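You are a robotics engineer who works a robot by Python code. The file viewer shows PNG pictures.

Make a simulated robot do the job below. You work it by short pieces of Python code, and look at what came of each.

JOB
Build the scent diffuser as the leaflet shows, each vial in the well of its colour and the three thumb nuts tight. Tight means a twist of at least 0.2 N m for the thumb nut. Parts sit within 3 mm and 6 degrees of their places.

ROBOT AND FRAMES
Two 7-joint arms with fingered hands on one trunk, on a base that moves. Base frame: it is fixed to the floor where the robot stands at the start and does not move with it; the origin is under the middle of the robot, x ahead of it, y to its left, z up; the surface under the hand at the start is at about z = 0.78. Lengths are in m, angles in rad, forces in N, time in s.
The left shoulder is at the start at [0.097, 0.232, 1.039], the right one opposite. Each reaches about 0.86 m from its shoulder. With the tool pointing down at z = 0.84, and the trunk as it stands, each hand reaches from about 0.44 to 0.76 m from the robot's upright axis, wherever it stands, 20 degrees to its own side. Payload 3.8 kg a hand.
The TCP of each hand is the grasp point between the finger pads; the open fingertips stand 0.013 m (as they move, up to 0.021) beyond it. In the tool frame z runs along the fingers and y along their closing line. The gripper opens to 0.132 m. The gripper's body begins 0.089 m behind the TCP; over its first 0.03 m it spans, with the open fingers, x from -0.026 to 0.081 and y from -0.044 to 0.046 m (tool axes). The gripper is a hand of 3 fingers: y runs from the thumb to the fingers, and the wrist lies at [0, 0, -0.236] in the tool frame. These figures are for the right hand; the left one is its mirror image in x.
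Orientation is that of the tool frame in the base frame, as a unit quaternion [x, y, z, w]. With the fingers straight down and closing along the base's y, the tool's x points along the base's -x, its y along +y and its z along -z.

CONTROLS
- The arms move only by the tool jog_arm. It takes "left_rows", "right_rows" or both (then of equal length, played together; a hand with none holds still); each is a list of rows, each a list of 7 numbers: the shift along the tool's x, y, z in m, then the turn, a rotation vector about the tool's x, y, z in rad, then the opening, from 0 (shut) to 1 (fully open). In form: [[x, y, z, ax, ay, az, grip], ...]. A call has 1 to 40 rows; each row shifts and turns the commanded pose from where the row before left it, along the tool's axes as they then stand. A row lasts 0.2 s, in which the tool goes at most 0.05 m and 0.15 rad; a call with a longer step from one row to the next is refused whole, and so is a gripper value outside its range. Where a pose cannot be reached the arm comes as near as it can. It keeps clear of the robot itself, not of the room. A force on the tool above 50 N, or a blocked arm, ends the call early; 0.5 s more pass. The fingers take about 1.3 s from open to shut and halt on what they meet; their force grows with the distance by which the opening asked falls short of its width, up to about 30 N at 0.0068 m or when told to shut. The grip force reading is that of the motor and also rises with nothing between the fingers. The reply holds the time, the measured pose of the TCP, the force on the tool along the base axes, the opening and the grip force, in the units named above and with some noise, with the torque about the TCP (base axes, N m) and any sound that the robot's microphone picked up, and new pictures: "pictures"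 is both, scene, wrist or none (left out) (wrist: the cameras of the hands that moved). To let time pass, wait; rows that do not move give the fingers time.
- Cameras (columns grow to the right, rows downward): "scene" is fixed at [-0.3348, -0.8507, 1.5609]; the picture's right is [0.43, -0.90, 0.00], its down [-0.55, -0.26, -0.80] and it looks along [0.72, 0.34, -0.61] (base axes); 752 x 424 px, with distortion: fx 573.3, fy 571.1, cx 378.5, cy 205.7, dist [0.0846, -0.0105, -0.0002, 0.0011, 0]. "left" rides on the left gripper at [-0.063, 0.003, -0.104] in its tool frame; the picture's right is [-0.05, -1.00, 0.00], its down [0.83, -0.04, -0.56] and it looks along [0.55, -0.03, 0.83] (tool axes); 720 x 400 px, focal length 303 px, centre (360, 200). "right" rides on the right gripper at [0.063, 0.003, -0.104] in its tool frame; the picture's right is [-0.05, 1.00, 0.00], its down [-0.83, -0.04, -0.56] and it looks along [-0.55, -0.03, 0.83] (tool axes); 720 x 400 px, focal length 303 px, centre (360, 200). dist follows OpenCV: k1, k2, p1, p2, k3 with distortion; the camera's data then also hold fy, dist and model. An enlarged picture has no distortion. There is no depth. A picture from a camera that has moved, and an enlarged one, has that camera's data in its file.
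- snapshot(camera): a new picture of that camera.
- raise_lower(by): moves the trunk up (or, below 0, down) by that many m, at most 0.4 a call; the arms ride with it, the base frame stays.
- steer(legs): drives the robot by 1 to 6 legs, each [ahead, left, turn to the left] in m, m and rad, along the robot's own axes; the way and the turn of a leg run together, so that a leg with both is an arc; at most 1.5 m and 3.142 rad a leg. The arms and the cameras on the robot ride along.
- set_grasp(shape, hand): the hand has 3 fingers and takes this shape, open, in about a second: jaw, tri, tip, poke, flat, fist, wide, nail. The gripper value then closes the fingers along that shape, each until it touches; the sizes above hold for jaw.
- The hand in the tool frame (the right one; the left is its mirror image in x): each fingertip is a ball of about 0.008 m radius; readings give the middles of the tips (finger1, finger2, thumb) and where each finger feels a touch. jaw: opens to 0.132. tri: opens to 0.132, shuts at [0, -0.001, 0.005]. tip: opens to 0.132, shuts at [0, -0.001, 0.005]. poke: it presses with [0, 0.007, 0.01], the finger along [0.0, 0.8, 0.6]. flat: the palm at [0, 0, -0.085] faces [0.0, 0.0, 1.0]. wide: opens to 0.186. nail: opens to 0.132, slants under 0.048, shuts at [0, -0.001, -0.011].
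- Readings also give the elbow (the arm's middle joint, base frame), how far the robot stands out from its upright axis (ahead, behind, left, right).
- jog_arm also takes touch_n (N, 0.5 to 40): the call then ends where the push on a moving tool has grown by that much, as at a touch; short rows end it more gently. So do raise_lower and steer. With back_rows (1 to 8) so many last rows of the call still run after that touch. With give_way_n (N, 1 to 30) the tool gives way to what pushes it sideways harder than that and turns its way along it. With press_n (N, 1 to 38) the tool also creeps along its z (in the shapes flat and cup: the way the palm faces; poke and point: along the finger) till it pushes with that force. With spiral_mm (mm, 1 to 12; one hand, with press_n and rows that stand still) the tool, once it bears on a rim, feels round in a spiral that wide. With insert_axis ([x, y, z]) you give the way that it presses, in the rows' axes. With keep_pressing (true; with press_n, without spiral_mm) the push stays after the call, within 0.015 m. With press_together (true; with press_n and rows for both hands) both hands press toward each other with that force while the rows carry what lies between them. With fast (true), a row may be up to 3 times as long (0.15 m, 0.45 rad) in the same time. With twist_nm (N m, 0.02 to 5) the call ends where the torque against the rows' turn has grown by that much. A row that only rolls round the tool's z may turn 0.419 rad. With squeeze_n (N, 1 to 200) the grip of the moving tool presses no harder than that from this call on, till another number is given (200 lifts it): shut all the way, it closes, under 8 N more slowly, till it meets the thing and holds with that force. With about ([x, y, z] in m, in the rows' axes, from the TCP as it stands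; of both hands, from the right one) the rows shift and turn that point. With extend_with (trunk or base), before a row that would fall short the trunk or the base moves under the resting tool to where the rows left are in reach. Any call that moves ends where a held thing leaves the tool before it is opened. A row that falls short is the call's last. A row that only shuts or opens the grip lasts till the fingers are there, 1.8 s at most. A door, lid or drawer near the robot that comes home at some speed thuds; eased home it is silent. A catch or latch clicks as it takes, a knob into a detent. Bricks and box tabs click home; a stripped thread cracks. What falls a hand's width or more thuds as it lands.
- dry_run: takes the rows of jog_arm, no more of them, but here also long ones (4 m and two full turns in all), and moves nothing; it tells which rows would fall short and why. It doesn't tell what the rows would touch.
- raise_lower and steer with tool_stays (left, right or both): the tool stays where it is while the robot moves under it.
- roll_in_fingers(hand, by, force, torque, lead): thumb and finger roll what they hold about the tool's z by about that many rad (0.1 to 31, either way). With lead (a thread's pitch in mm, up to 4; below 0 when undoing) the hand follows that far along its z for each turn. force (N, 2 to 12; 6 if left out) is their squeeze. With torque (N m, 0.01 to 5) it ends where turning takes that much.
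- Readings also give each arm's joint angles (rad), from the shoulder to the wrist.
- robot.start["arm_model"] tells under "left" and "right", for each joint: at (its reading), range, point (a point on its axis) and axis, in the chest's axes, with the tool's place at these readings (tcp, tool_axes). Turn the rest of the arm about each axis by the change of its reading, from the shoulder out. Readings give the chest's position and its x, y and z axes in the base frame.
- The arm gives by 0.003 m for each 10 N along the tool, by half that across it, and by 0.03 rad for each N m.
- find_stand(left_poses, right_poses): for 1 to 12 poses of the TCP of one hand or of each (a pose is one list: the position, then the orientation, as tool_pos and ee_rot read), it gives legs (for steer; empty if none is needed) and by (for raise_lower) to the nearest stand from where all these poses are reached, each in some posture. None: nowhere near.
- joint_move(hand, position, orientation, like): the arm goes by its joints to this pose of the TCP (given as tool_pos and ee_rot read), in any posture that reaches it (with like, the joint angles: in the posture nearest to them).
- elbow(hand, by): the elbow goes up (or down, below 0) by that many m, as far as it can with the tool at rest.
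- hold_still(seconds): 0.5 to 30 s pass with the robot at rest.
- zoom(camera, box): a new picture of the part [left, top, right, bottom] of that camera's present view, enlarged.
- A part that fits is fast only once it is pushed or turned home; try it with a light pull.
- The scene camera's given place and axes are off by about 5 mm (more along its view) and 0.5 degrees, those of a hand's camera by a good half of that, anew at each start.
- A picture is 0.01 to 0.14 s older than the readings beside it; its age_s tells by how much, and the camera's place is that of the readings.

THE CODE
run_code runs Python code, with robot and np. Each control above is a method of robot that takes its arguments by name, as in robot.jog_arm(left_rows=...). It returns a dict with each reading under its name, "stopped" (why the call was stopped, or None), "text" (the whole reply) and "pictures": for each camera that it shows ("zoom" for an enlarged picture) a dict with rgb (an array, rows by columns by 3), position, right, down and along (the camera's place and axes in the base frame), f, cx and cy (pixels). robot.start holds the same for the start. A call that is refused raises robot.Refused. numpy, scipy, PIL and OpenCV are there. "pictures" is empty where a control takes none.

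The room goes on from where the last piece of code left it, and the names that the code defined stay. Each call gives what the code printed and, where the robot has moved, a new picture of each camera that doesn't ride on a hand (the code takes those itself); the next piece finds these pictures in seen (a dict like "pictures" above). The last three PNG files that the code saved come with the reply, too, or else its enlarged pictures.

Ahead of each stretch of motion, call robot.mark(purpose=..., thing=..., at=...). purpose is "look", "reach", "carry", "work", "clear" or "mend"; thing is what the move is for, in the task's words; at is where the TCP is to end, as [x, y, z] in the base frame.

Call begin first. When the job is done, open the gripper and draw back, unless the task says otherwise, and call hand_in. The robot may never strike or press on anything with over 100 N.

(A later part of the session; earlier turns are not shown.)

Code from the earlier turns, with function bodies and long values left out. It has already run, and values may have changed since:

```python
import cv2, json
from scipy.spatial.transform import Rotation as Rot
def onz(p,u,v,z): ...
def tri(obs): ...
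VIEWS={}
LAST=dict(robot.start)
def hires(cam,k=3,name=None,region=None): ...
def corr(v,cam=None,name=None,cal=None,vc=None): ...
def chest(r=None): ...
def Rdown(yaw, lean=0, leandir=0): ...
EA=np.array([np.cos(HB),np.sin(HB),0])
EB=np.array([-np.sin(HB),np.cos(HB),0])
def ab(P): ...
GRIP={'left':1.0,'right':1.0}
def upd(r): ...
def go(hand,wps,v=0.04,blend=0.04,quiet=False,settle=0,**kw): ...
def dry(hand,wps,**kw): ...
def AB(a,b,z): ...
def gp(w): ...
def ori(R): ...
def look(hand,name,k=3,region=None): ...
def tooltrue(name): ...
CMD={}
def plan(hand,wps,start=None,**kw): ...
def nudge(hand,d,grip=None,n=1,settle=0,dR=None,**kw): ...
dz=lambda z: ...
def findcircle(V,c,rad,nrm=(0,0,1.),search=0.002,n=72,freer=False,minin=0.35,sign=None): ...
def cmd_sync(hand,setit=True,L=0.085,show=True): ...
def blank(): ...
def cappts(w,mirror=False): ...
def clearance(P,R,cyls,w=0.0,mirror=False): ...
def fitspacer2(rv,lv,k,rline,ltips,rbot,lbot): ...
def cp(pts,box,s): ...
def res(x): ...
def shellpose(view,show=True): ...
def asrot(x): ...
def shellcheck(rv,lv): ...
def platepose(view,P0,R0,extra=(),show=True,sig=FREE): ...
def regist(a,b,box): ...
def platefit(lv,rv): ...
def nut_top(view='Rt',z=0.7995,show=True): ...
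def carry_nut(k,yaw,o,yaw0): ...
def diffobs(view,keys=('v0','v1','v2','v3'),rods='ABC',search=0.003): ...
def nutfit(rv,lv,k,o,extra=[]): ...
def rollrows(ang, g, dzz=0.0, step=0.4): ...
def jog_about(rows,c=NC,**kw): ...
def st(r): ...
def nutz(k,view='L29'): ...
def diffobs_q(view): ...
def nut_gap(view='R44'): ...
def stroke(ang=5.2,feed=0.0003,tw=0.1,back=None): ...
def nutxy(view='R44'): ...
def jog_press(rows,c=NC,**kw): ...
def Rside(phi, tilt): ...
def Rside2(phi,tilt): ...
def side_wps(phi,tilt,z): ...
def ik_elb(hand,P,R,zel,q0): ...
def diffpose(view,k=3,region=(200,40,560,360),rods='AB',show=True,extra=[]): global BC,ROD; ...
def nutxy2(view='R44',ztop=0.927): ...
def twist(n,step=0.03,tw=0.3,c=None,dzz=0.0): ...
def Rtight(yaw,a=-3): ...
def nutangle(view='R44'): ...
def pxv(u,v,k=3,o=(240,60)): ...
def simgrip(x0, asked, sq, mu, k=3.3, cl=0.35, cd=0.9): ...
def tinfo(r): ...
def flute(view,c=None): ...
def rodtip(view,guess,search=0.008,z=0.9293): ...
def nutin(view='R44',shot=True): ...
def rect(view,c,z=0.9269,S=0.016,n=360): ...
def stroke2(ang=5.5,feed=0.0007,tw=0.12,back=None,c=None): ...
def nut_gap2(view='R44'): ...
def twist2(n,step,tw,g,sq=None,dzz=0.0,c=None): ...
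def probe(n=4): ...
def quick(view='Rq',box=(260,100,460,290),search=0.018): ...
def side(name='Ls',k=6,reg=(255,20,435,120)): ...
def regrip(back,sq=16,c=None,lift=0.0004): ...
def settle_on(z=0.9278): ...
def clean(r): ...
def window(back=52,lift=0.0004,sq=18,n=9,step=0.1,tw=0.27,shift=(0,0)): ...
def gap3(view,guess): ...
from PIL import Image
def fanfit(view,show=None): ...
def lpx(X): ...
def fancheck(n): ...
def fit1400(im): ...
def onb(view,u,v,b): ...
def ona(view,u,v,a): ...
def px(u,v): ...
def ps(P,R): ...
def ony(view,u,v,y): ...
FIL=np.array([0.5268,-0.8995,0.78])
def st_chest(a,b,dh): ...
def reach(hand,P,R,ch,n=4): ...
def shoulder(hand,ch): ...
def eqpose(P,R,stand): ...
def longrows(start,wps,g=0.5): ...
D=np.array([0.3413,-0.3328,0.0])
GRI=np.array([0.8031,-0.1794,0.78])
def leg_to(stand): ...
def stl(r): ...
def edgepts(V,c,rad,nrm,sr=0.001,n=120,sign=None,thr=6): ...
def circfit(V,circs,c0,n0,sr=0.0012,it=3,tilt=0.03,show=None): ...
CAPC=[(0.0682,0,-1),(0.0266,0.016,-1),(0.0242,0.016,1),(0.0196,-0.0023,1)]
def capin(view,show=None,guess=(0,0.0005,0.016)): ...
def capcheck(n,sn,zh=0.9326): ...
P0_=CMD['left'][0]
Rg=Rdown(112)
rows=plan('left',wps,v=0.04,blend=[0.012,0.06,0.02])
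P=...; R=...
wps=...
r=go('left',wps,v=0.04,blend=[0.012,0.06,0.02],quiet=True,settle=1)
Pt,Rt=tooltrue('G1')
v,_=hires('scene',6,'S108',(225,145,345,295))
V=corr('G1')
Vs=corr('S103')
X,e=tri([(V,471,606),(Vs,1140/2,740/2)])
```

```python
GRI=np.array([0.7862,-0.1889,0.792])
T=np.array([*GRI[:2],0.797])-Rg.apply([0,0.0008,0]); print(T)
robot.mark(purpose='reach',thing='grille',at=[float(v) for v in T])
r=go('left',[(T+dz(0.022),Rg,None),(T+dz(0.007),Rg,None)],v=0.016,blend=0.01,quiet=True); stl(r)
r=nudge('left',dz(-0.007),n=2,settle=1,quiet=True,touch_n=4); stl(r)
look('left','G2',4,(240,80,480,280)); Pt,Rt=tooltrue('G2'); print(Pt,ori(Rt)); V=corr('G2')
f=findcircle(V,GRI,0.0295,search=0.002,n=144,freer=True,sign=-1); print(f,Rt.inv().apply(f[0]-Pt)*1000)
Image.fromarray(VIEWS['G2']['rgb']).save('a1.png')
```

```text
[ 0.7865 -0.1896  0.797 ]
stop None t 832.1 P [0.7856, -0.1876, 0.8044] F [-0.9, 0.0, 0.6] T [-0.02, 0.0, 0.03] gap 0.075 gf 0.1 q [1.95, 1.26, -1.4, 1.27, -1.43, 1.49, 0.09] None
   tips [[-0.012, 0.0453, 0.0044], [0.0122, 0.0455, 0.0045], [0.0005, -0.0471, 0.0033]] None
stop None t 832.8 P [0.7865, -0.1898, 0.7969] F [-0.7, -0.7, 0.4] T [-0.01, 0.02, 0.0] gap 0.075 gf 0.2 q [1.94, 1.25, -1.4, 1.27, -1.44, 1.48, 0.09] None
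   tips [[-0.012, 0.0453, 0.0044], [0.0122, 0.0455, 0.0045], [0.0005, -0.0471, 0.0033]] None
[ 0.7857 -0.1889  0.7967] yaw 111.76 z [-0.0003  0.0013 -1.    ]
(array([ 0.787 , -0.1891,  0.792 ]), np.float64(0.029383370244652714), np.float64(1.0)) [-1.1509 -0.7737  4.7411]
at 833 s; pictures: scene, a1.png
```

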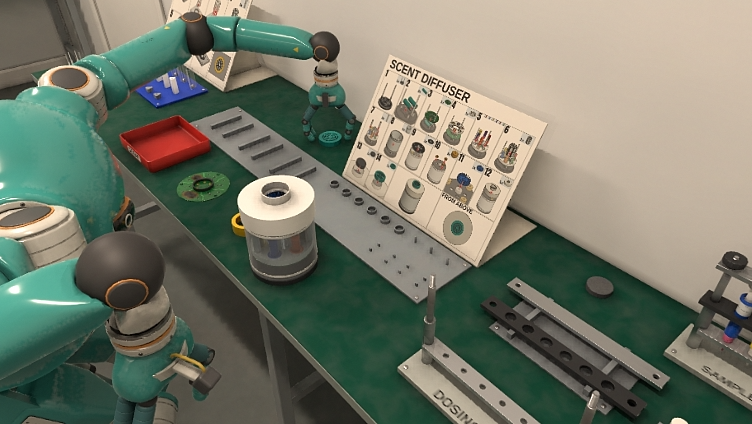

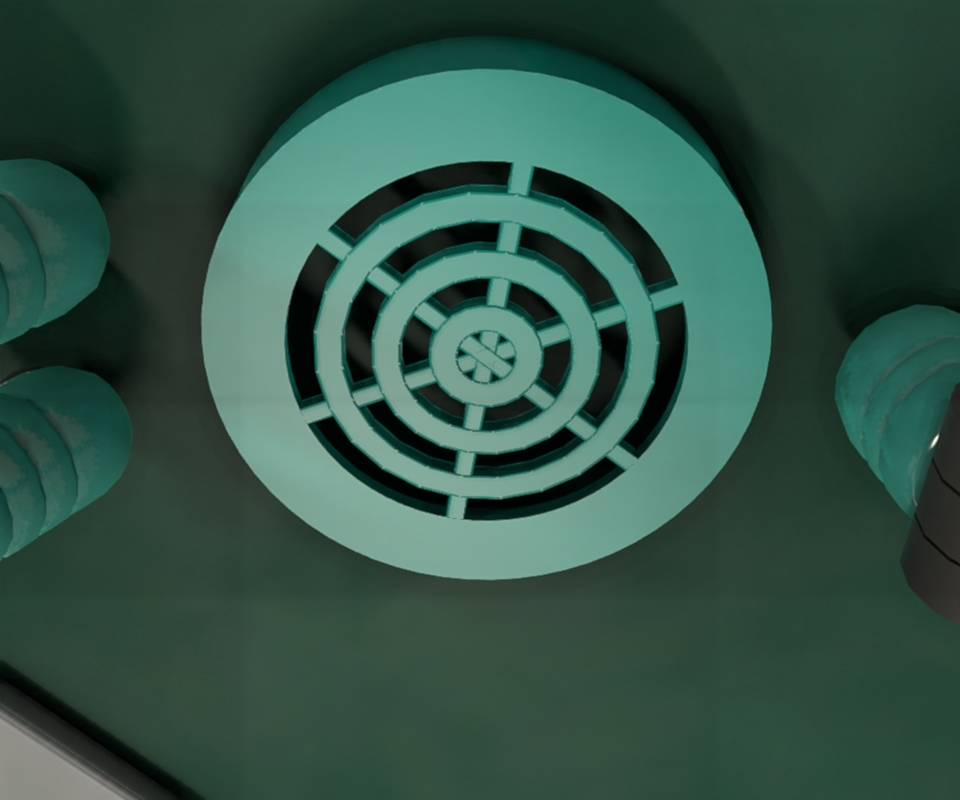

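```python
r=nudge('left',np.array([0.0003,0,-0.0012]),n=1,quiet=True)
r=nudge('left',np.zeros(3),grip=0.045/0.186,n=1,settle=1,quiet=True,squeeze_n=4); stl(r)
GRC=[(0.0295,0,-1),(0.0209,0,1)]
def grin(view,show=None,guess=(0,0.001,0.0035)):
    V=corr(view); Pt,Rt=tooltrue(view); c,n,cnt,e=circfit(V,GRC,Pt+Rt.apply(guess),-Rt.as_matrix()[:,2],sr=0.0018,show=show)
    ct=Rt.inv().apply(c-Pt); nt=Rt.inv().apply(n); print(view,'TCP',Pt,'grille top',c,'n',n,'| tool',ct*1000,nt,cnt,round(e,3)); return c,n,ct,nt
look('left','G3',4,(240,80,480,280)); grin('G3','a1.png')
```

```text
stop None t 834.6 P [0.7863, -0.1888, 0.7964] F [0.1, -0.6, 0.3] T [-0.03, 0.02, 0.0] gap 0.0528 gf 4.2 q [1.94, 1.25, -1.4, 1.26, -1.44, 1.48, 0.09] None
   tips [[-0.0123, 0.0341, 0.0052], [0.0115, 0.0341, 0.0044], [0.0006, -0.036, 0.0038]] [[-0.0097, 0.0279, 0.0048], [0.0095, 0.0277, 0.0054], [0.0001, -0.0295, 0.004]]
G3 TCP [ 0.7862 -0.1891  0.7967] grille top [ 0.7868 -0.1887  0.7926] n [0.0028 0.0053 1.    ] | tool [-0.6904  0.1104  4.0457] [-0.005   0.0052 -1.    ] [106, 108] 0.004
at 835 s; pictures: scene, a1.png
```

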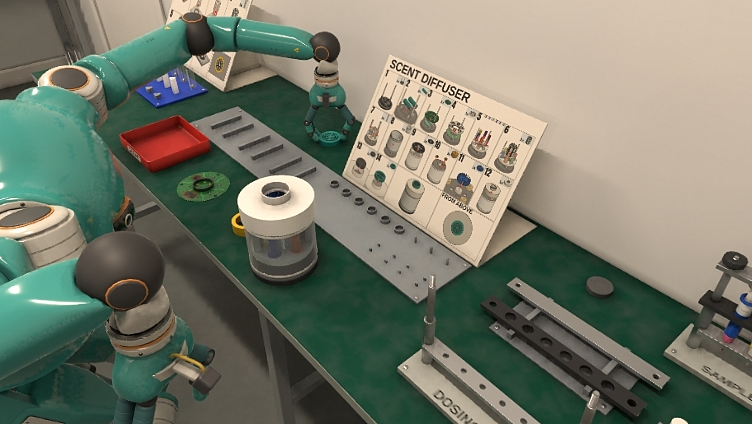

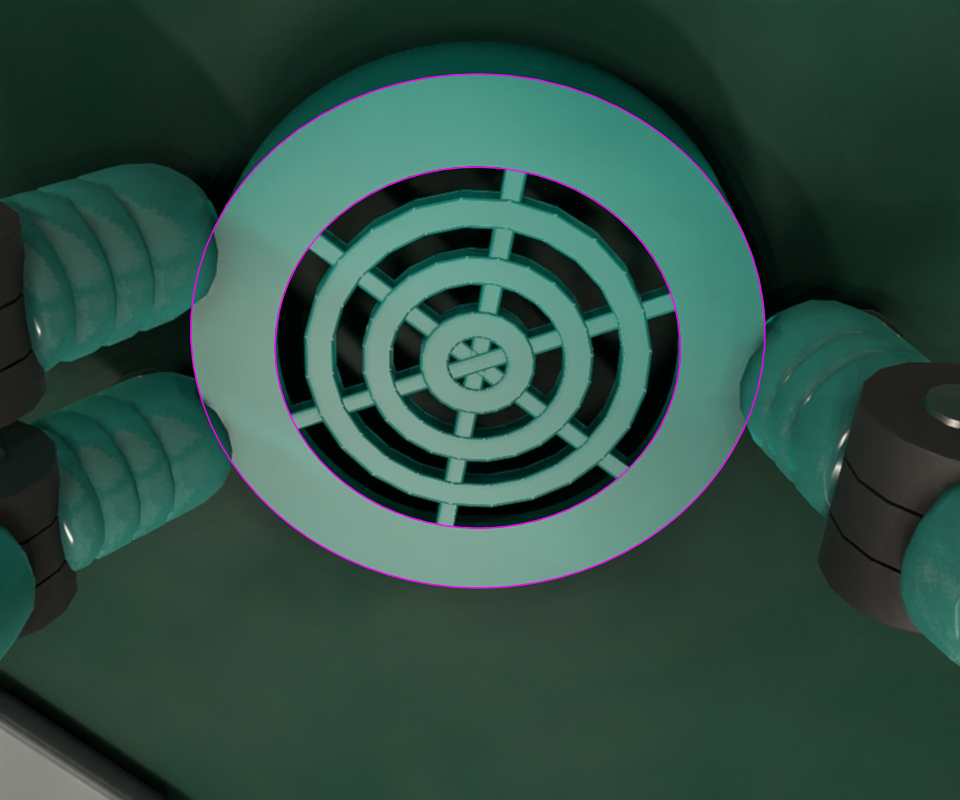

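```python
robot.mark(purpose='carry',thing='grille',at=[0.45,-0.2,1.0])
r=nudge('left',dz(0.016),n=3,quiet=True); stl(r)
look('left','G4',4,(240,80,480,280)); grin('G4','a1.png')
```

```text
stop None t 835.6 P [0.7867, -0.1897, 0.8107] F [-0.4, 0.1, -0.7] T [0.01, 0.0, -0.01] gap 0.0528 gf 4.5 q [1.96, 1.25, -1.39, 1.26, -1.43, 1.51, 0.09] None
   tips [[-0.012, 0.0341, 0.0053], [0.0115, 0.0341, 0.0044], [0.0006, -0.036, 0.0038]] [[-0.0095, 0.0279, 0.0046], [0.0096, 0.028, 0.0049], [-0.0004, -0.0293, 0.0041]]
G4 TCP [ 0.7856 -0.1893  0.8115] grille top [ 0.7861 -0.1886  0.8075] n [0.0336 0.0237 0.9992] | tool [-0.6869  0.4301  3.9119] [-0.0413  0.0113 -0.9991] [105, 108] 0.002
at 836 s; pictures: scene, a1.png
```

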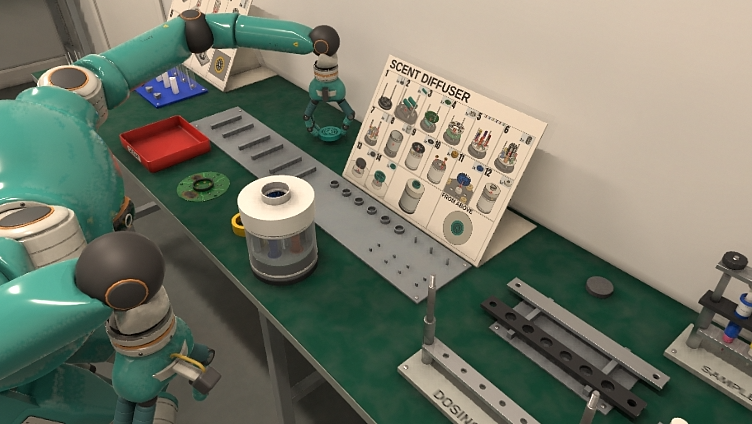

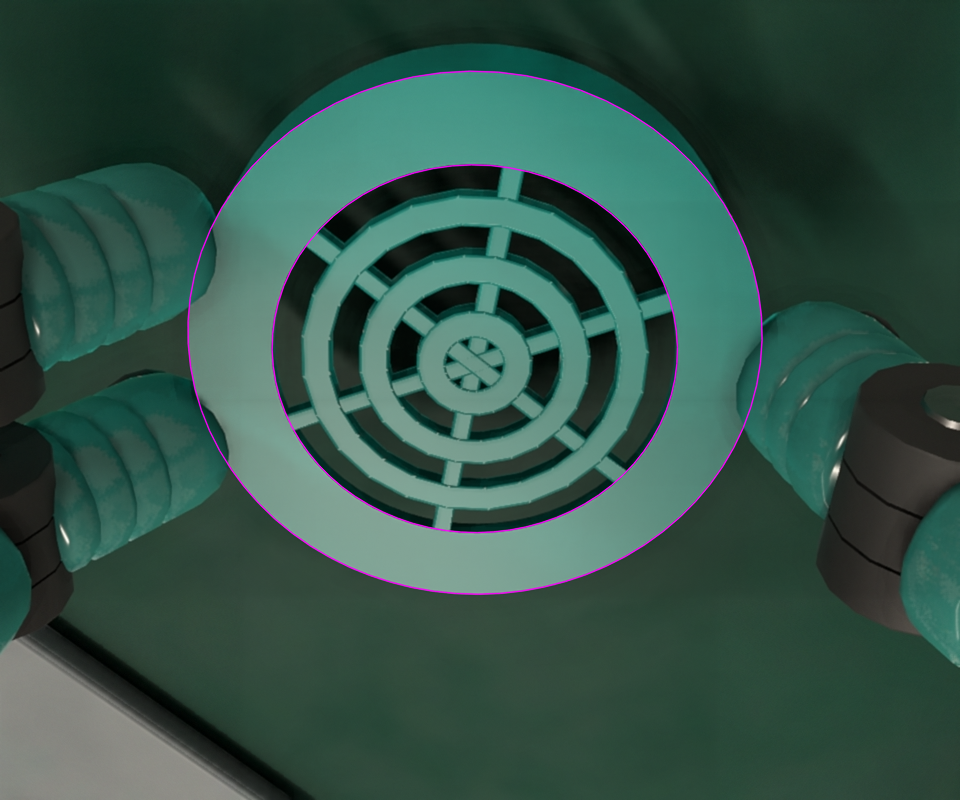

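```python
r=upd(robot.hold_still(seconds=2)); stl(r)
look('left','G5',4,(240,80,480,280)); grin('G5','a1.png')
```

```text
stop None t 837.6 P [0.7865, -0.1898, 0.8105] F [0.3, 0.2, -0.5] T [0.01, -0.03, 0.03] gap 0.0528 gf 4.3 q [1.96, 1.25, -1.39, 1.26, -1.43, 1.51, 0.09] None
   tips [[-0.012, 0.0341, 0.0053], [0.0115, 0.0341, 0.0044], [0.0006, -0.036, 0.0038]] [[-0.0108, 0.0279, 0.0048], [0.0094, 0.0275, 0.0051], [0.0015, -0.0283, 0.0038]]
G5 TCP [ 0.7854 -0.1894  0.8113] grille top [ 0.7859 -0.1888  0.8073] n [0.0334 0.0233 0.9992] | tool [-0.6899  0.4302  3.908 ] [-0.0412  0.0113 -0.9991] [105, 108] 0.002
at 838 s; pictures: scene, a1.png
```

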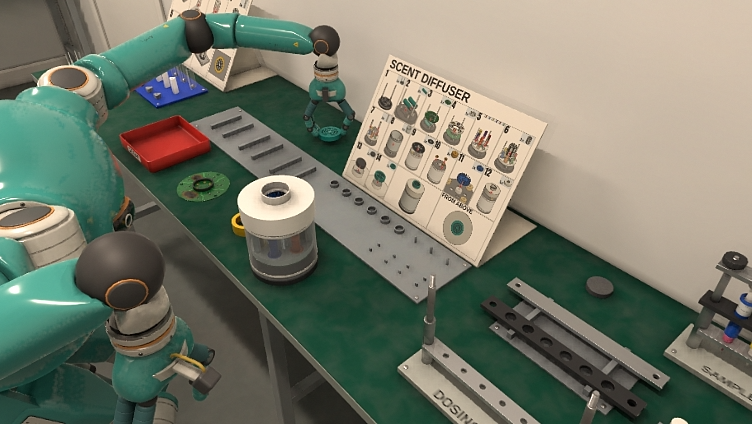

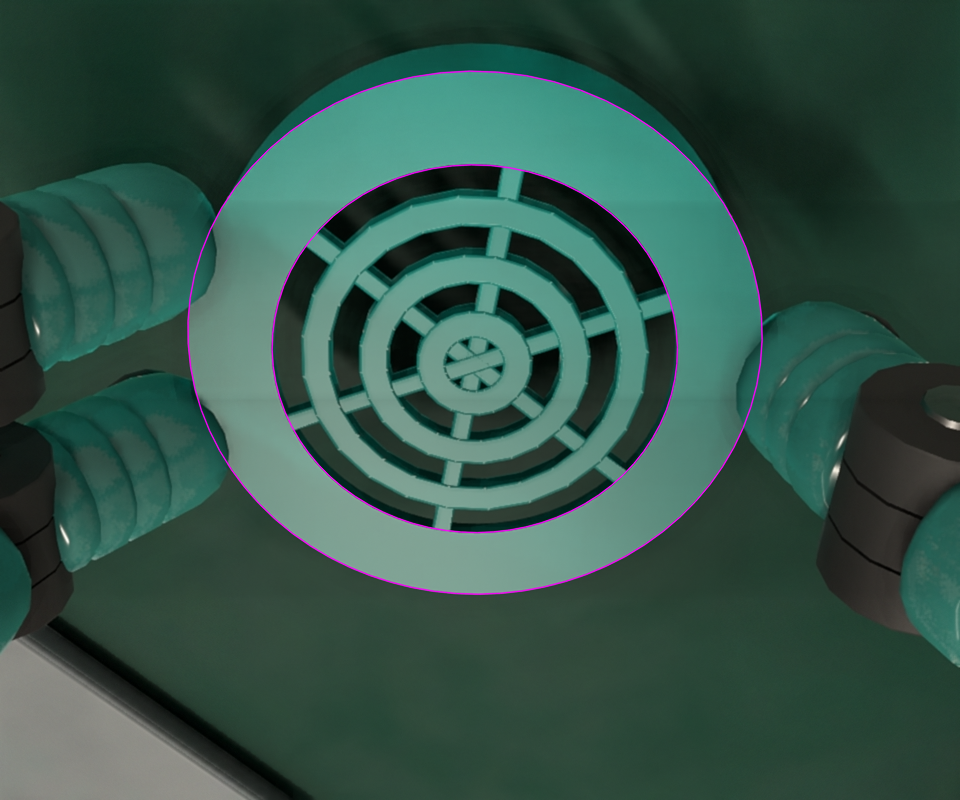

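```python
robot.mark(purpose='carry',thing='grille',at=[0.786,-0.189,0.911])
r=upd(robot.raise_lower(by=0.1)); stl(r); st(r)
for k in ['stands out','robot x, y, heading','trunk travel left (down, up)','chest position','chest axes','left_elbow','right_elbow']: print(k,LAST[k])
x,y,h0=LAST['robot x, y, heading']; RP=np.array([x,y,0]); c0,C0=chest()
print('chest in robot frame',Rot.from_euler('z',-h0).apply(c0-RP),'shoulder',Rot.from_euler('z',-h0).apply(shoulder('right',(c0,C0))-RP))
look('left','G6',4,(240,80,480,280)); grin('G6'); cmd_sync('left'); cmd_sync('right'); blank()
```

```text
stop None t 839.4 P [0.7857, -0.1898, 0.9091] F [0.5, -0.6, 0.9] T [-0.01, -0.01, 0.0] gap 0.0528 gf 4.6 q [1.67, 1.07, -1.18, 1.06, -1.57, 1.59, 0.0] None
   tips [[-0.012, 0.0341, 0.0053], [0.0115, 0.0341, 0.0044], [0.0006, -0.036, 0.0038]] [[-0.0103, 0.0276, 0.0048], [0.009, 0.0282, 0.0059], [-0.0004, -0.0288, 0.004]]
stop None t 839.4 P [-0.0854 -0.482   1.0565] F [0.0, -0.1, -0.3] T [0.06, 0.02, -0.03] gap 0.0608 gf 0.0 q [1.37, 2.52, -1.05, 2.11, -0.97, 1.47, -0.8] None
stands out [0.694, 0.28, 0.482, 0.567]
robot x, y, heading [0.1133, 0.0374, -0.825]
trunk travel left (down, up) [-0.426, 0.056]
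chest position [0.1285, 0.0205, 1.1287]
chest axes [[0.6356, -0.6926, -0.341], [0.7368, 0.6761, -0.0001], [0.2306, -0.2512, 0.94]]
left_elbow [0.6501, 0.0738, 1.1398]
right_elbow [-0.2756, -0.2545, 1.3084]
chest in robot frame [ 0.0227 -0.0003  1.1287] shoulder [ 0.0589 -0.2324  1.1366]
G6 TCP [ 0.7862 -0.1893  0.9088] grille top [ 0.7867 -0.1886  0.905 ] n [0.036  0.0237 0.9991] | tool [-0.6926  0.4245  3.839 ] [-0.0422  0.0101 -0.9991] [82, 109] 0.035
cmd [ 0.7864 -0.1896  0.9112] yaw 111.99 z [-0.0012  0.0016 -1.    ] n 12 res 0.33 | was [ 0.7868 -0.1896  0.8118] yaw 112.00 z [-0. -0. -1.]
cmd [-0.087  -0.4822  1.0582] yaw 180.37 z [ 0.0039  0.0016 -1.    ] n 12 res 0.31 | was [-0.0869 -0.4823  0.9582] yaw 180.35 z [ 0.0031  0.0027 -1.    ]
at 839 s; pictures: scene, z0.png
```

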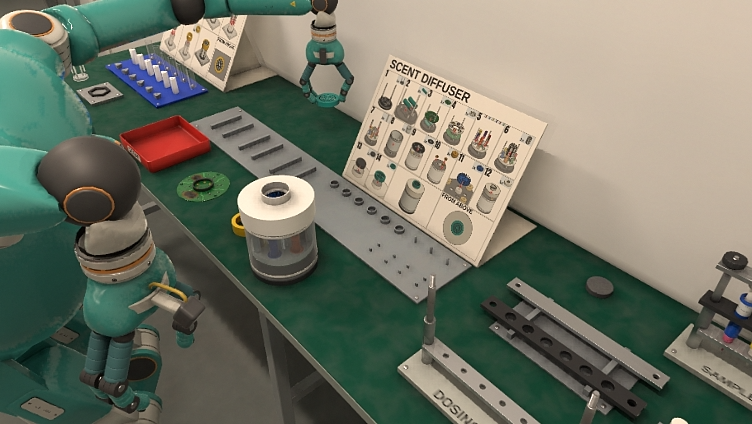

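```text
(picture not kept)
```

```python
ST2=(0.12,-0.42,30); lg=leg_to(ST2); print(lg)
Rh=Rot.from_euler('z',h0)
loc={k:Rh.inv().apply(np.array(LAST[k])-RP) for k in ('left_tool_pos','right_tool_pos','left_elbow','right_elbow')}
loc.update(kneeL=np.array([0.18,0.17,0.45]),kneeR=np.array([0.18,-0.17,0.45]))
p=RP.copy(); h=h0
for i in range(101):
    if i%10==0: print(i,ab(p).round(3),round(np.degrees(h)+23.5),{k[:7]:ab(p+Rot.from_euler('z',h).apply(v)).round(2).tolist() for k,v in loc.items()})
    p=p+Rot.from_euler('z',h+lg[2]/200).apply([lg[0]/100,lg[1]/100,0]); h+=lg[2]/100
for yw in (66,85,100,110,120,130,140):
    X,Rr=cappts(0.024); W=FIL+dz(0.016)+Rdown(yw).apply(X); print(yw,'wall %.3f'%(0.92-(W@EA+Rr).max()),end=' | ')
Rw=[eqpose(P,R,ST2) for P,R in [(AB(0.72,-0.65,1.0),Rdown(165)),(FIL+dz(0.13)-0.02*EA,Rdown(110)),(FIL+dz(0.016),Rdown(105)),(FIL+dz(0.12)-0.02*EA,Rdown(110)),(AB(0.64,-0.42,1.01),Rdown(140)),(D+dz(0.99),Rdown(160)),(D+dz(0.965),Rdown(160))]]
print(robot.dry_run(right_rows=longrows(CMD['right'],Rw))['text'])
Lw=[eqpose(P,R,ST2) for P,R in [(AB(0.47,0.05,1.0),Rdown(120)),(D+dz(0.99),Rdown(70)),(D+dz(0.965),Rdown(70))]]
print(robot.dry_run(left_rows=longrows(CMD['left'],Lw,GRIP['left']))['text'])
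blank()
```

```text
[0.003962352274674313, -0.5192694295432718, 0.9384464013796314]
0 [0.089 0.079] -24 {'left_to': [0.8, 0.14], 'right_t': [0.11, -0.48], 'left_el': [0.57, 0.33], 'right_e': [-0.15, -0.34], 'kneeL': [0.32, 0.16], 'kneeR': [0.19, -0.15]}
10 [0.071 0.031] -18 {'left_to': [0.77, 0.16], 'right_t': [0.15, -0.52], 'left_el': [0.52, 0.32], 'right_e': [-0.13, -0.41], 'kneeL': [0.3, 0.14], 'kneeR': [0.19, -0.19]}
20 [ 0.057 -0.019] -13 {'left_to': [0.74, 0.17], 'right_t': [0.19, -0.56], 'left_el': [0.48, 0.31], 'right_e': [-0.1, -0.48], 'kneeL': [0.27, 0.11], 'kneeR': [0.19, -0.23]}
30 [ 0.048 -0.07 ] -8 {'left_to': [0.71, 0.18], 'right_t': [0.23, -0.6], 'left_el': [0.44, 0.3], 'right_e': [-0.07, -0.54], 'kneeL': [0.25, 0.07], 'kneeR': [0.2, -0.26]}
40 [ 0.044 -0.122] -2 {'left_to': [0.68, 0.19], 'right_t': [0.27, -0.63], 'left_el': [0.4, 0.28], 'right_e': [-0.02, -0.6], 'kneeL': [0.23, 0.04], 'kneeR': [0.22, -0.3]}
50 [ 0.045 -0.174] 3 {'left_to': [0.65, 0.2], 'right_t': [0.32, -0.66], 'left_el': [0.36, 0.26], 'right_e': [0.02, -0.66], 'kneeL': [0.22, 0.01], 'kneeR': [0.23, -0.33]}
60 [ 0.05  -0.226] 8 {'left_to': [0.62, 0.2], 'right_t': [0.37, -0.68], 'left_el': [0.32, 0.24], 'right_e': [0.07, -0.71], 'kneeL': [0.2, -0.03], 'kneeR': [0.25, -0.37]}
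70 [ 0.061 -0.276] 14 {'left_to': [0.58, 0.2], 'right_t': [0.42, -0.7], 'left_el': [0.29, 0.21], 'right_e': [0.13, -0.76], 'kneeL': [0.19, -0.07], 'kneeR': [0.28, -0.4]}
80 [ 0.076 -0.326] 19 {'left_to': [0.55, 0.2], 'right_t': [0.47, -0.72], 'left_el': [0.26, 0.18], 'right_e': [0.19, -0.8], 'kneeL': [0.19, -0.11], 'kneeR': [0.3, -0.43]}
90 [ 0.096 -0.374] 25 {'left_to': [0.52, 0.19], 'right_t': [0.53, -0.72], 'left_el': [0.23, 0.15], 'right_e': [0.25, -0.83], 'kneeL': [0.19, -0.14], 'kneeR': [0.33, -0.45]}
100 [ 0.12 -0.42] 30 {'left_to': [0.49, 0.19], 'right_t': [0.58, -0.73], 'left_el': [0.2, 0.11], 'right_e': [0.32, -0.86], 'kneeL': [0.19, -0.18], 'kneeR': [0.36, -0.48]}
66 wall 0.050 | 85 wall 0.043 | 100 wall 0.030 | 110 wall 0.021 | 120 wall 0.014 | 130 wall 0.009 | 140 wall 0.005 | every row is in reach
right fingertips at the last pose, as now bent (base frame): [[0.408, -0.192, 0.96], [0.431, -0.185, 0.96], [0.441, -0.263, 0.961]]
every row is in reach
left fingertips at the last pose, as now bent (base frame): [[0.466, -0.227, 0.96], [0.459, -0.204, 0.96], [0.395, -0.235, 0.962]]
at 839 s; pictures: scene, z0.png
```

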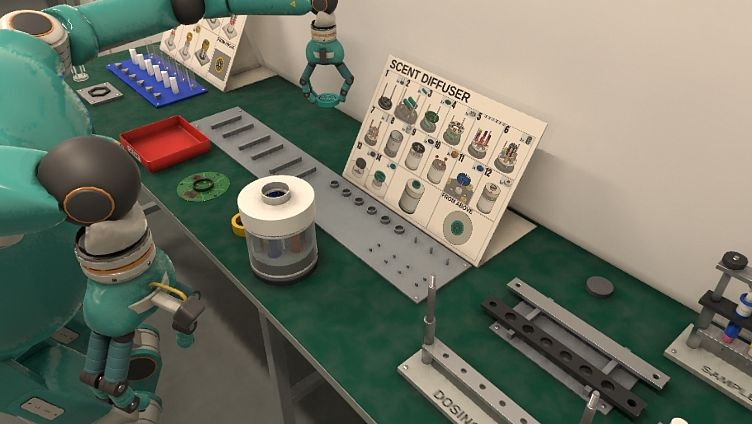

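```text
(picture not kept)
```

```python
ST2=(0.115,-0.42,30); lg=leg_to(ST2)
robot.mark(purpose='reach',thing='filter',at=[0.527,-0.8995,0.796])
r=upd(robot.steer(legs=[lg])); stl(r); st(r); print(r['text'][:200])
x,y,h0=LAST['robot x, y, heading']; RP=np.array([x,y,0]); c0,C0=chest(); print(ab(RP),np.degrees(h0)+23.5,'reach',np.linalg.norm(FIL+dz(0.252)-shoulder('right',(c0,C0))))
cmd_sync('left'); cmd_sync('right')
look('left','G7',4,(240,80,480,280)); grin('G7')
look('right','RB2',2); Image.fromarray(VIEWS['RB2']['rgb']).save('a1.png')
```

```text
stop None t 844.4 P [0.5212, -0.0316, 0.9115] F [-0.5, 0.3, -0.4] T [0.01, 0.03, -0.01] gap 0.053 gf 4.0 q [1.67, 1.07, -1.17, 1.06, -1.57, 1.59, 0.0] None
   tips [[-0.012, 0.0341, 0.0053], [0.0115, 0.0341, 0.0044], [0.0006, -0.036, 0.0038]] [[-0.0101, 0.0282, 0.0049], [0.0092, 0.0285, 0.0047], [-0.0006, -0.0288, 0.0036]]
stop None t 844.4 P [ 0.2236 -0.9034  1.0582] F [-0.1, 1.0, -0.3] T [0.05, 0.0, -0.05] gap 0.0608 gf 0.0 q [1.38, 2.52, -1.05, 2.11, -0.97, 1.47, -0.8] None
clock: 844.4
left_tool_pos: [0.5212, -0.0316, 0.9115]
left_ee_rot: [-0.607, 0.795, 0.0, 0.0]
left_force: [-0.5, 0.3, -0.4]
left_wrist_torque: [0.01, 0.03, -0.01]
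left_finger_gap: 0.053
left_finger_for
[ 0.1079 -0.4221] 28.542028597151244 reach 0.5785923300322603
cmd [ 0.5205 -0.0313  0.9109] yaw 164.63 z [ 0.0016 -0.0012 -1.    ] n 12 res 0.31 | was [ 0.7864 -0.1896  0.9112] yaw 111.99 z [-0.0012  0.0016 -1.    ]
cmd [ 0.2234 -0.9031  1.0582] yaw 232.95 z [ 0.0005  0.0054 -1.    ] n 12 res 0.25 | was [-0.087  -0.4822  1.0582] yaw 180.37 z [ 0.0039  0.0016 -1.    ]
G7 TCP [ 0.5203 -0.0312  0.9114] grille top [ 0.5202 -0.0303  0.9077] n [-0.0008  0.0444  0.999 ] | tool [-0.8296  0.3864  3.7339] [-0.0434  0.0118 -0.999 ] [78, 98] 0.033
at 844 s; pictures: scene, a1.png
```

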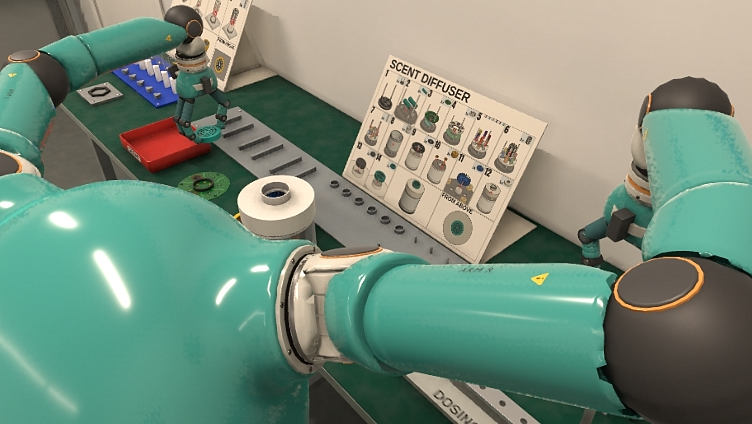

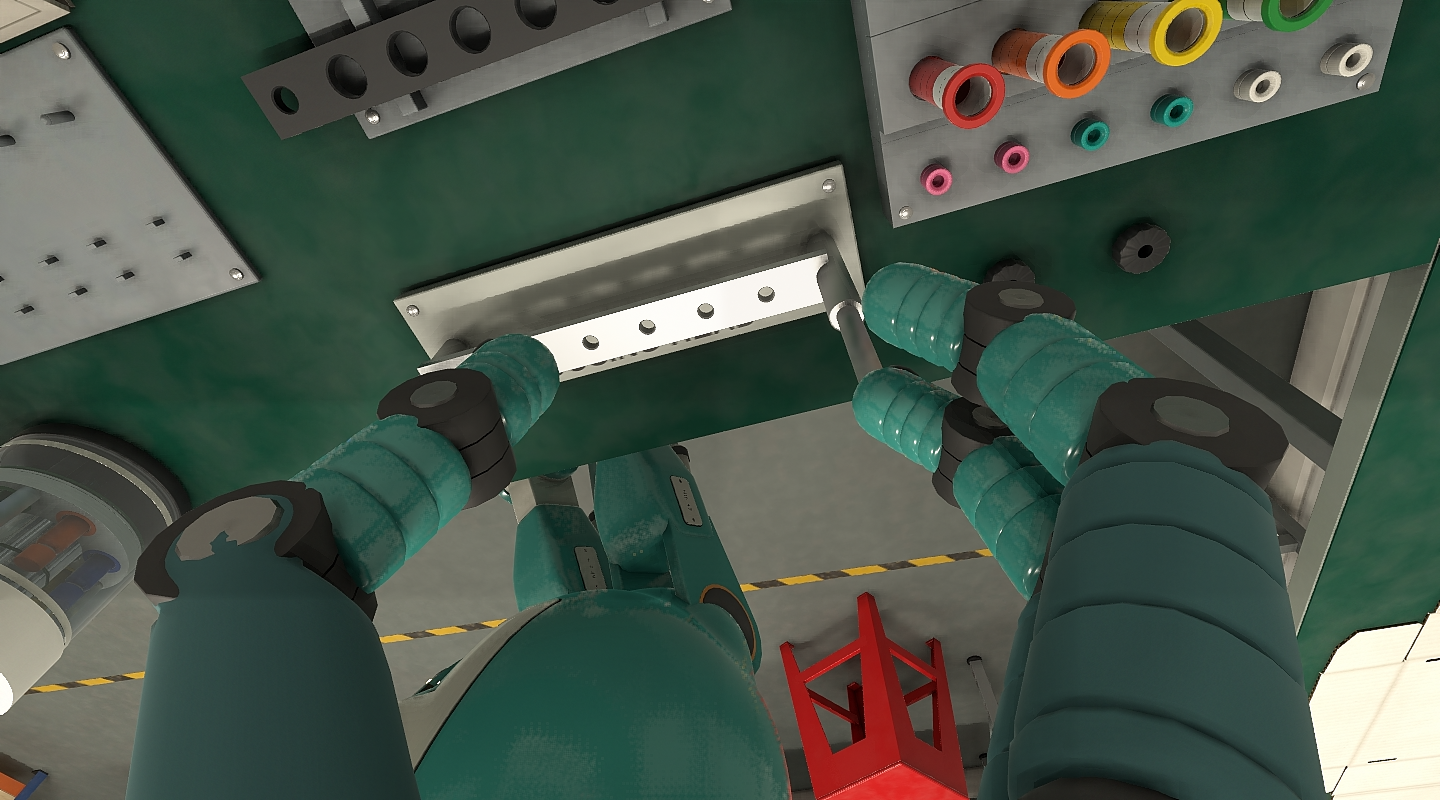

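```python
Rq=Rdown(78)
wps=[(AB(0.67,-0.66,1.0),Rdown(165),gp(0.062)),(AB(0.78,-0.62,0.91),Rdown(95),None),(FIL+dz(0.075)-0.008*EA,Rq,None),(FIL+dz(0.06),Rq,None)]
dry('right',wps,v=0.04,blend=[0.05,0.04,0.008])
rows=plan('right',wps,v=0.04,blend=[0.05,0.04,0.008]); P,R=CMD['right']
obst=[(*AB(0.48,-0.524,0)[:2],0.9875,0.008),(*AB(0.48,-0.779,0)[:2],0.9875,0.008),(*AB(0.8335,-0.785,0)[:2],1.0,0.03)]
mn=[]
for i,row in enumerate(rows):
    P=P+R.apply(row[:3]); R=R*Rot.from_rotvec(row[3:6]); X,Rr=cappts(0.024); W=P+R.apply(X)
    mn.append((clearance(P,R,obst,0.024),0.92-(W@EA+Rr).max()))
print(np.min(mn,0))
r=go('right',wps,v=0.04,blend=[0.05,0.04,0.008],quiet=True,settle=1); st(r); print(r['right_elbow'],ab(np.array(r['right_elbow'])))
look('right','H1',5,(270,40,470,220)); Pt,Rt=tooltrue('H1'); print(Pt,ori(Rt)); V=corr('H1')
for z in (0.789,0.79,0.791): print(z,findcircle(V,FIL*[1,1,0]+dz(z),0.0234,search=0.004,n=144,freer=True))
Image.fromarray(VIEWS['H1']['rgb']).save('a1.png')
```

```text
23 every row is in reach
right fingertips at the last pose, as now bent (base frame): [[0.523, -0.859, 0.835], [0.547, -0.864, 0.835], [0.519, -0.938, 0.836]]
[0.0654 0.0458]
stop None t 849.4 P [ 0.5254 -0.898   0.8411] F [0.1, 0.2, 0.3] T [0.0, 0.0, -0.01] gap 0.0608 gf 0.0 q [1.24, 1.31, -0.86, 1.07, -1.65, 1.51, 1.91] None
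[0.2293, -0.9052, 1.0947] [ 0.5712 -0.7387]
[ 0.5256 -0.8975  0.8409] yaw 78.00 z [ 0.0009 -0.0034 -1.    ]
0.789 (array([ 0.5272, -0.8996,  0.789 ]), np.float64(0.023703763322592233), np.float64(0.9791666666666666))
0.79 (array([ 0.5268, -0.8995,  0.79  ]), np.float64(0.02354847949146641), np.float64(0.9791666666666666))
0.791 (array([ 0.5264, -0.8993,  0.791 ]), np.float64(0.02338995014903141), np.float64(0.9791666666666666))
at 849 s; pictures: scene, a1.png
```

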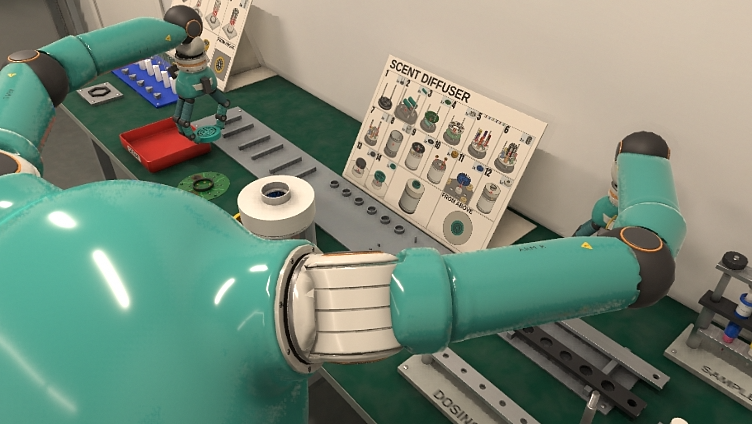

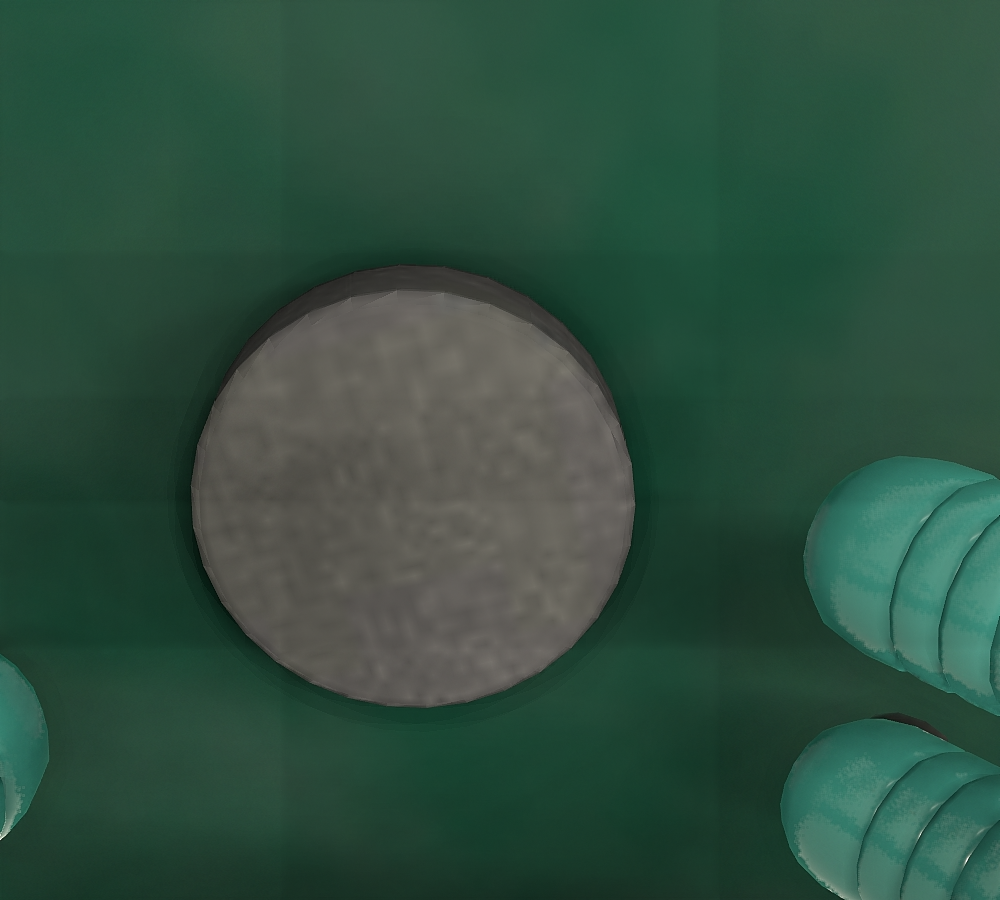

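```python
FILT=np.array([0.5268,-0.8995,0.79]); Rq=Rdown(78,1.0,258)
T=np.array([*FILT[:2],0.7957])-Rq.apply([0.0004,0.0018,0])*[1,1,0]; print(T)
r=go('right',[(T+dz(0.022),Rq,None),(T+dz(0.006),Rq,None)],v=0.016,blend=0.01,quiet=True); st(r)
r=nudge('right',dz(-0.006),n=3,settle=1,quiet=True,touch_n=4); tinfo(r); print(r['right_elbow'])
def filin(view,show=None,guess=(0,0.0015,0.0055),sr=0.002):
    V=corr(view); Pt,Rt=tooltrue(view); c,n,cnt,e=circfit(V,[(0.0235,0,None)],Pt+Rt.apply(guess),np.array([0,0,1.]),sr=sr,show=show,tilt=0.01)
    ct=Rt.inv().apply(c-Pt); nt=Rt.inv().apply(n); print(view,'TCP',Pt,ori(Rt),'filter top',c,'n',n,'| tool',ct*1000,nt,cnt,round(e,3)); return c,n,ct,nt
look('right','H2',4,(240,80,480,280)); V=corr('H2'); Pt,Rt=tooltrue('H2')
f=findcircle(V,FILT,0.0235,search=0.002,n=144,freer=True); print(f,Pt,Rt.inv().apply(f[0]-Pt)*1000)
Image.fromarray(VIEWS['H2']['rgb']).save('a1.png')
```

```text
[ 0.5268 -0.9013  0.7957]
stop None t 850.5 P [ 0.5268 -0.9008  0.8023] F [-0.2, -1.0, -0.6] T [0.01, 0.02, 0.0] gap 0.0608 gf 0.0 q [1.19, 1.26, -0.86, 1.01, -1.65, 1.44, 1.87] None
stop None t 851.5 P [ 0.5261 -0.901   0.7949] F [0.2, -0.1, 0.3] T [0.02, 0.04, -0.02] gap 0.0608 gf 0.0 q [1.18, 1.25, -0.86, 1.0, -1.65, 1.43, 1.87] None
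   tips [[0.0114, 0.0375, 0.0057], [-0.0123, 0.0378, 0.0046], [0.0001, -0.0398, 0.0037]] None left [-0.8, 0.1, 0.5] [0.0, 0.0, -0.01]
[0.2297, -0.8994, 1.0749]
(array([ 0.5262, -0.9005,  0.79  ]), np.float64(0.023332006662907974), np.float64(0.9791666666666666)) [ 0.5261 -0.9008  0.7955] [-0.0693  0.2612  5.4735]
at 852 s; pictures: scene, a1.png
```

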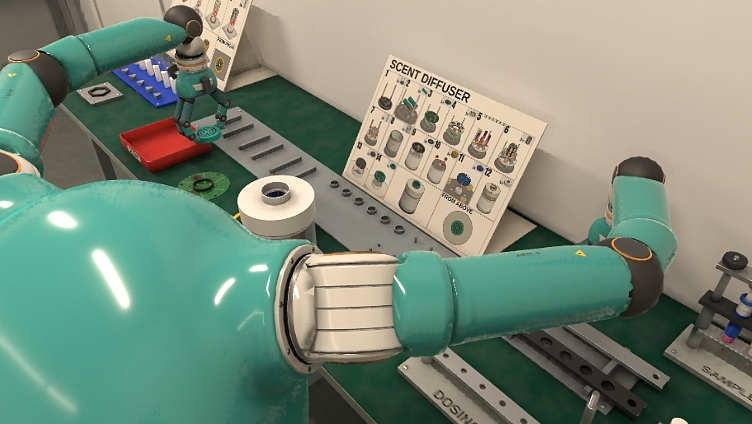

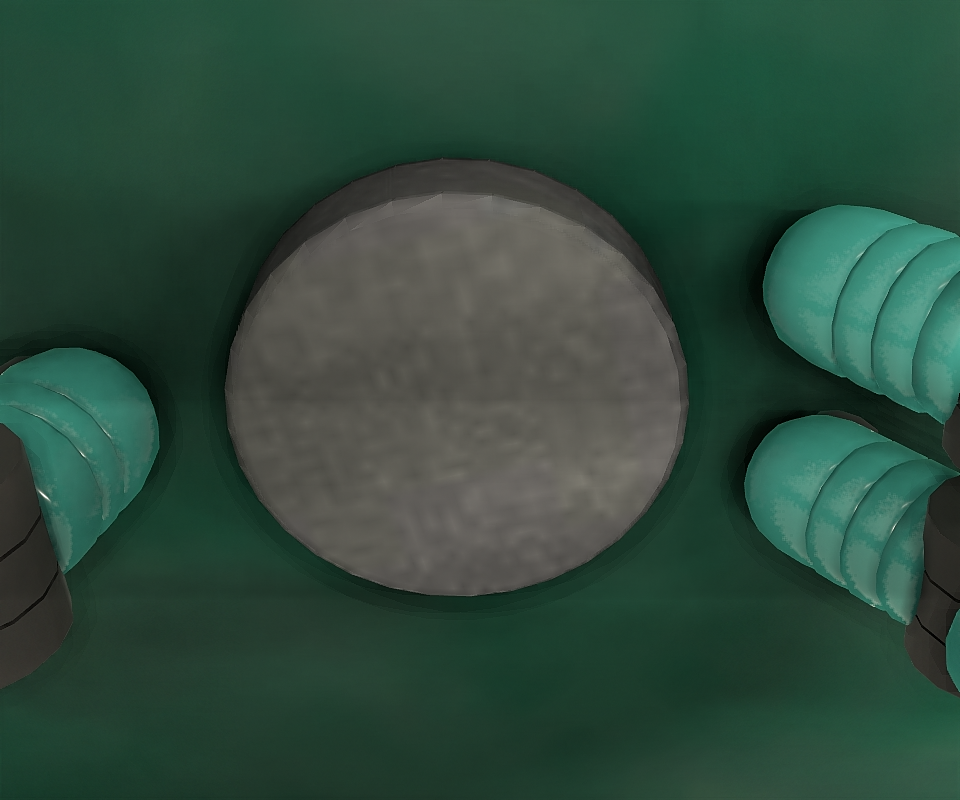

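```python
r=nudge('right',np.array([0,-0.0004,-0.0008]),n=1,quiet=True); tinfo(r)
r=nudge('right',np.zeros(3),grip=gp(0.033),n=1,settle=1,quiet=True,squeeze_n=3.5); tinfo(r)
look('right','H3',4,(240,80,480,280)); filin('H3','a1.png')
```

```text
stop None t 852.0 P [ 0.5275 -0.9007  0.796 ] F [0.4, -0.5, 0.2] T [0.02, -0.01, 0.02] gap 0.0608 gf 0.1 q [1.19, 1.25, -0.86, 1.0, -1.65, 1.43, 1.86] None
   tips [[0.0114, 0.0375, 0.0057], [-0.0123, 0.0378, 0.0046], [0.0001, -0.0398, 0.0037]] None left [0.0, -0.3, -0.9] [-0.03, 0.0, -0.02]
stop None t 853.3 P [ 0.5277 -0.9004  0.7957] F [-1.1, -0.5, 1.5] T [0.0, 0.03, 0.0] gap 0.0399 gf 3.4 q [1.19, 1.25, -0.86, 1.0, -1.65, 1.43, 1.86] None
   tips [[0.0119, 0.0274, 0.0048], [-0.0119, 0.0285, 0.005], [-0.0004, -0.0292, 0.004]] [[0.0089, 0.0216, 0.0064], [-0.0089, 0.0204, 0.0058], [0.0001, -0.0209, 0.0042]] left [-0.4, 0.6, 0.6] [-0.02, 0.0, -0.01]
H3 TCP [ 0.5276 -0.9002  0.7956] yaw 78.02 z [ 0.0031  0.014  -0.9999] filter top [ 0.5277 -0.8991  0.7895] n [-0.0051 -0.0001  1.    ] | tool [0.13   0.9478 6.2006] [ 0.0048  0.0132 -0.9999] [105] 0.041
at 853 s; pictures: scene, a1.png
```

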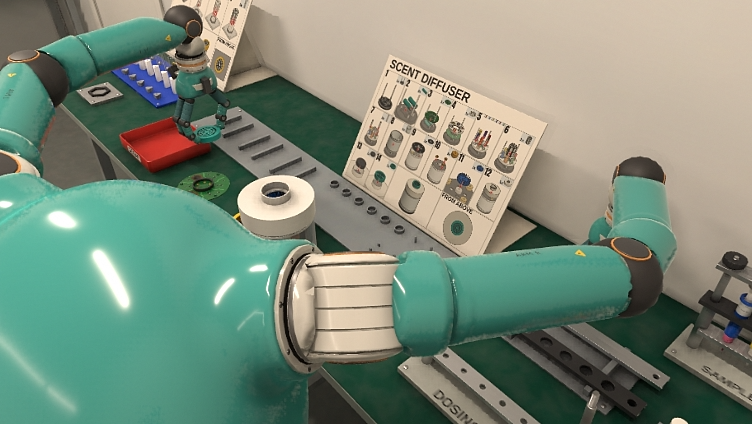

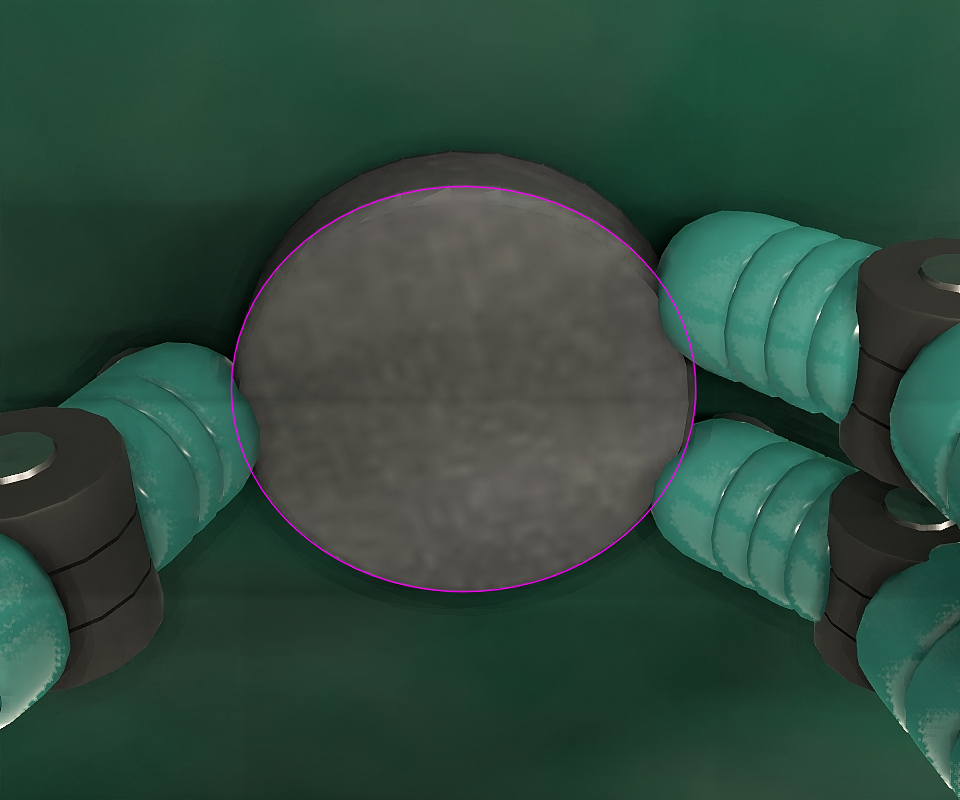

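```python
robot.mark(purpose='carry',thing='filter',at=[0.341,-0.332,0.975])
r=nudge('right',dz(0.014),n=4,settle=1,quiet=True); tinfo(r)
look('right','H4',4,(240,80,480,280))
def filin(view,show=None,guess=(0,0.001,0.006),sr=0.002,tilt=0.2):
    V=corr(view); Pt,Rt=tooltrue(view); c,n,cnt,e=circfit(V,[(0.0235,0,None)],Pt+Rt.apply(guess),np.array([0,0,1.]),sr=sr,show=show,tilt=tilt)
    ct=Rt.inv().apply(c-Pt); nt=Rt.inv().apply(n); print(view,'TCP',Pt,ori(Rt),'filter top',c,'n',n,'| tool',ct*1000,nt,cnt,round(e,3)); return c,n,ct,nt
filin('H3'); filin('H4','a1.png')
```

```text
stop None t 854.6 P [ 0.5269 -0.8986  0.8093] F [0.8, 0.2, -0.3] T [0.01, -0.05, -0.01] gap 0.0398 gf 3.1 q [1.2, 1.27, -0.86, 1.03, -1.65, 1.45, 1.87] None
   tips [[0.0119, 0.0274, 0.0048], [-0.0119, 0.0285, 0.005], [-0.0004, -0.0292, 0.004]] [[0.009, 0.021, 0.0055], [-0.0091, 0.0213, 0.0064], [0.0001, -0.0212, 0.0049]] left [-0.2, 0.3, -0.6] [-0.02, 0.0, 0.0]
H3 TCP [ 0.5276 -0.9002  0.7956] yaw 78.02 z [ 0.0031  0.014  -0.9999] filter top [ 0.5277 -0.8991  0.7894] n [-0.0064  0.0008  1.    ] | tool [0.0891 0.9483 6.279 ] [ 0.0063  0.0137 -0.9999] [105] 0.042
H4 TCP [ 0.5273 -0.8986  0.8104] yaw 78.03 z [ 0.0041  0.0147 -0.9999] filter top [ 0.5273 -0.8975  0.8039] n [-0.0063  0.0078  0.9999] | tool [0.2117 0.9572 6.5707] [ 0.0068  0.0215 -0.9997] [105] 0.046
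at 855 s; pictures: scene, a1.png
```

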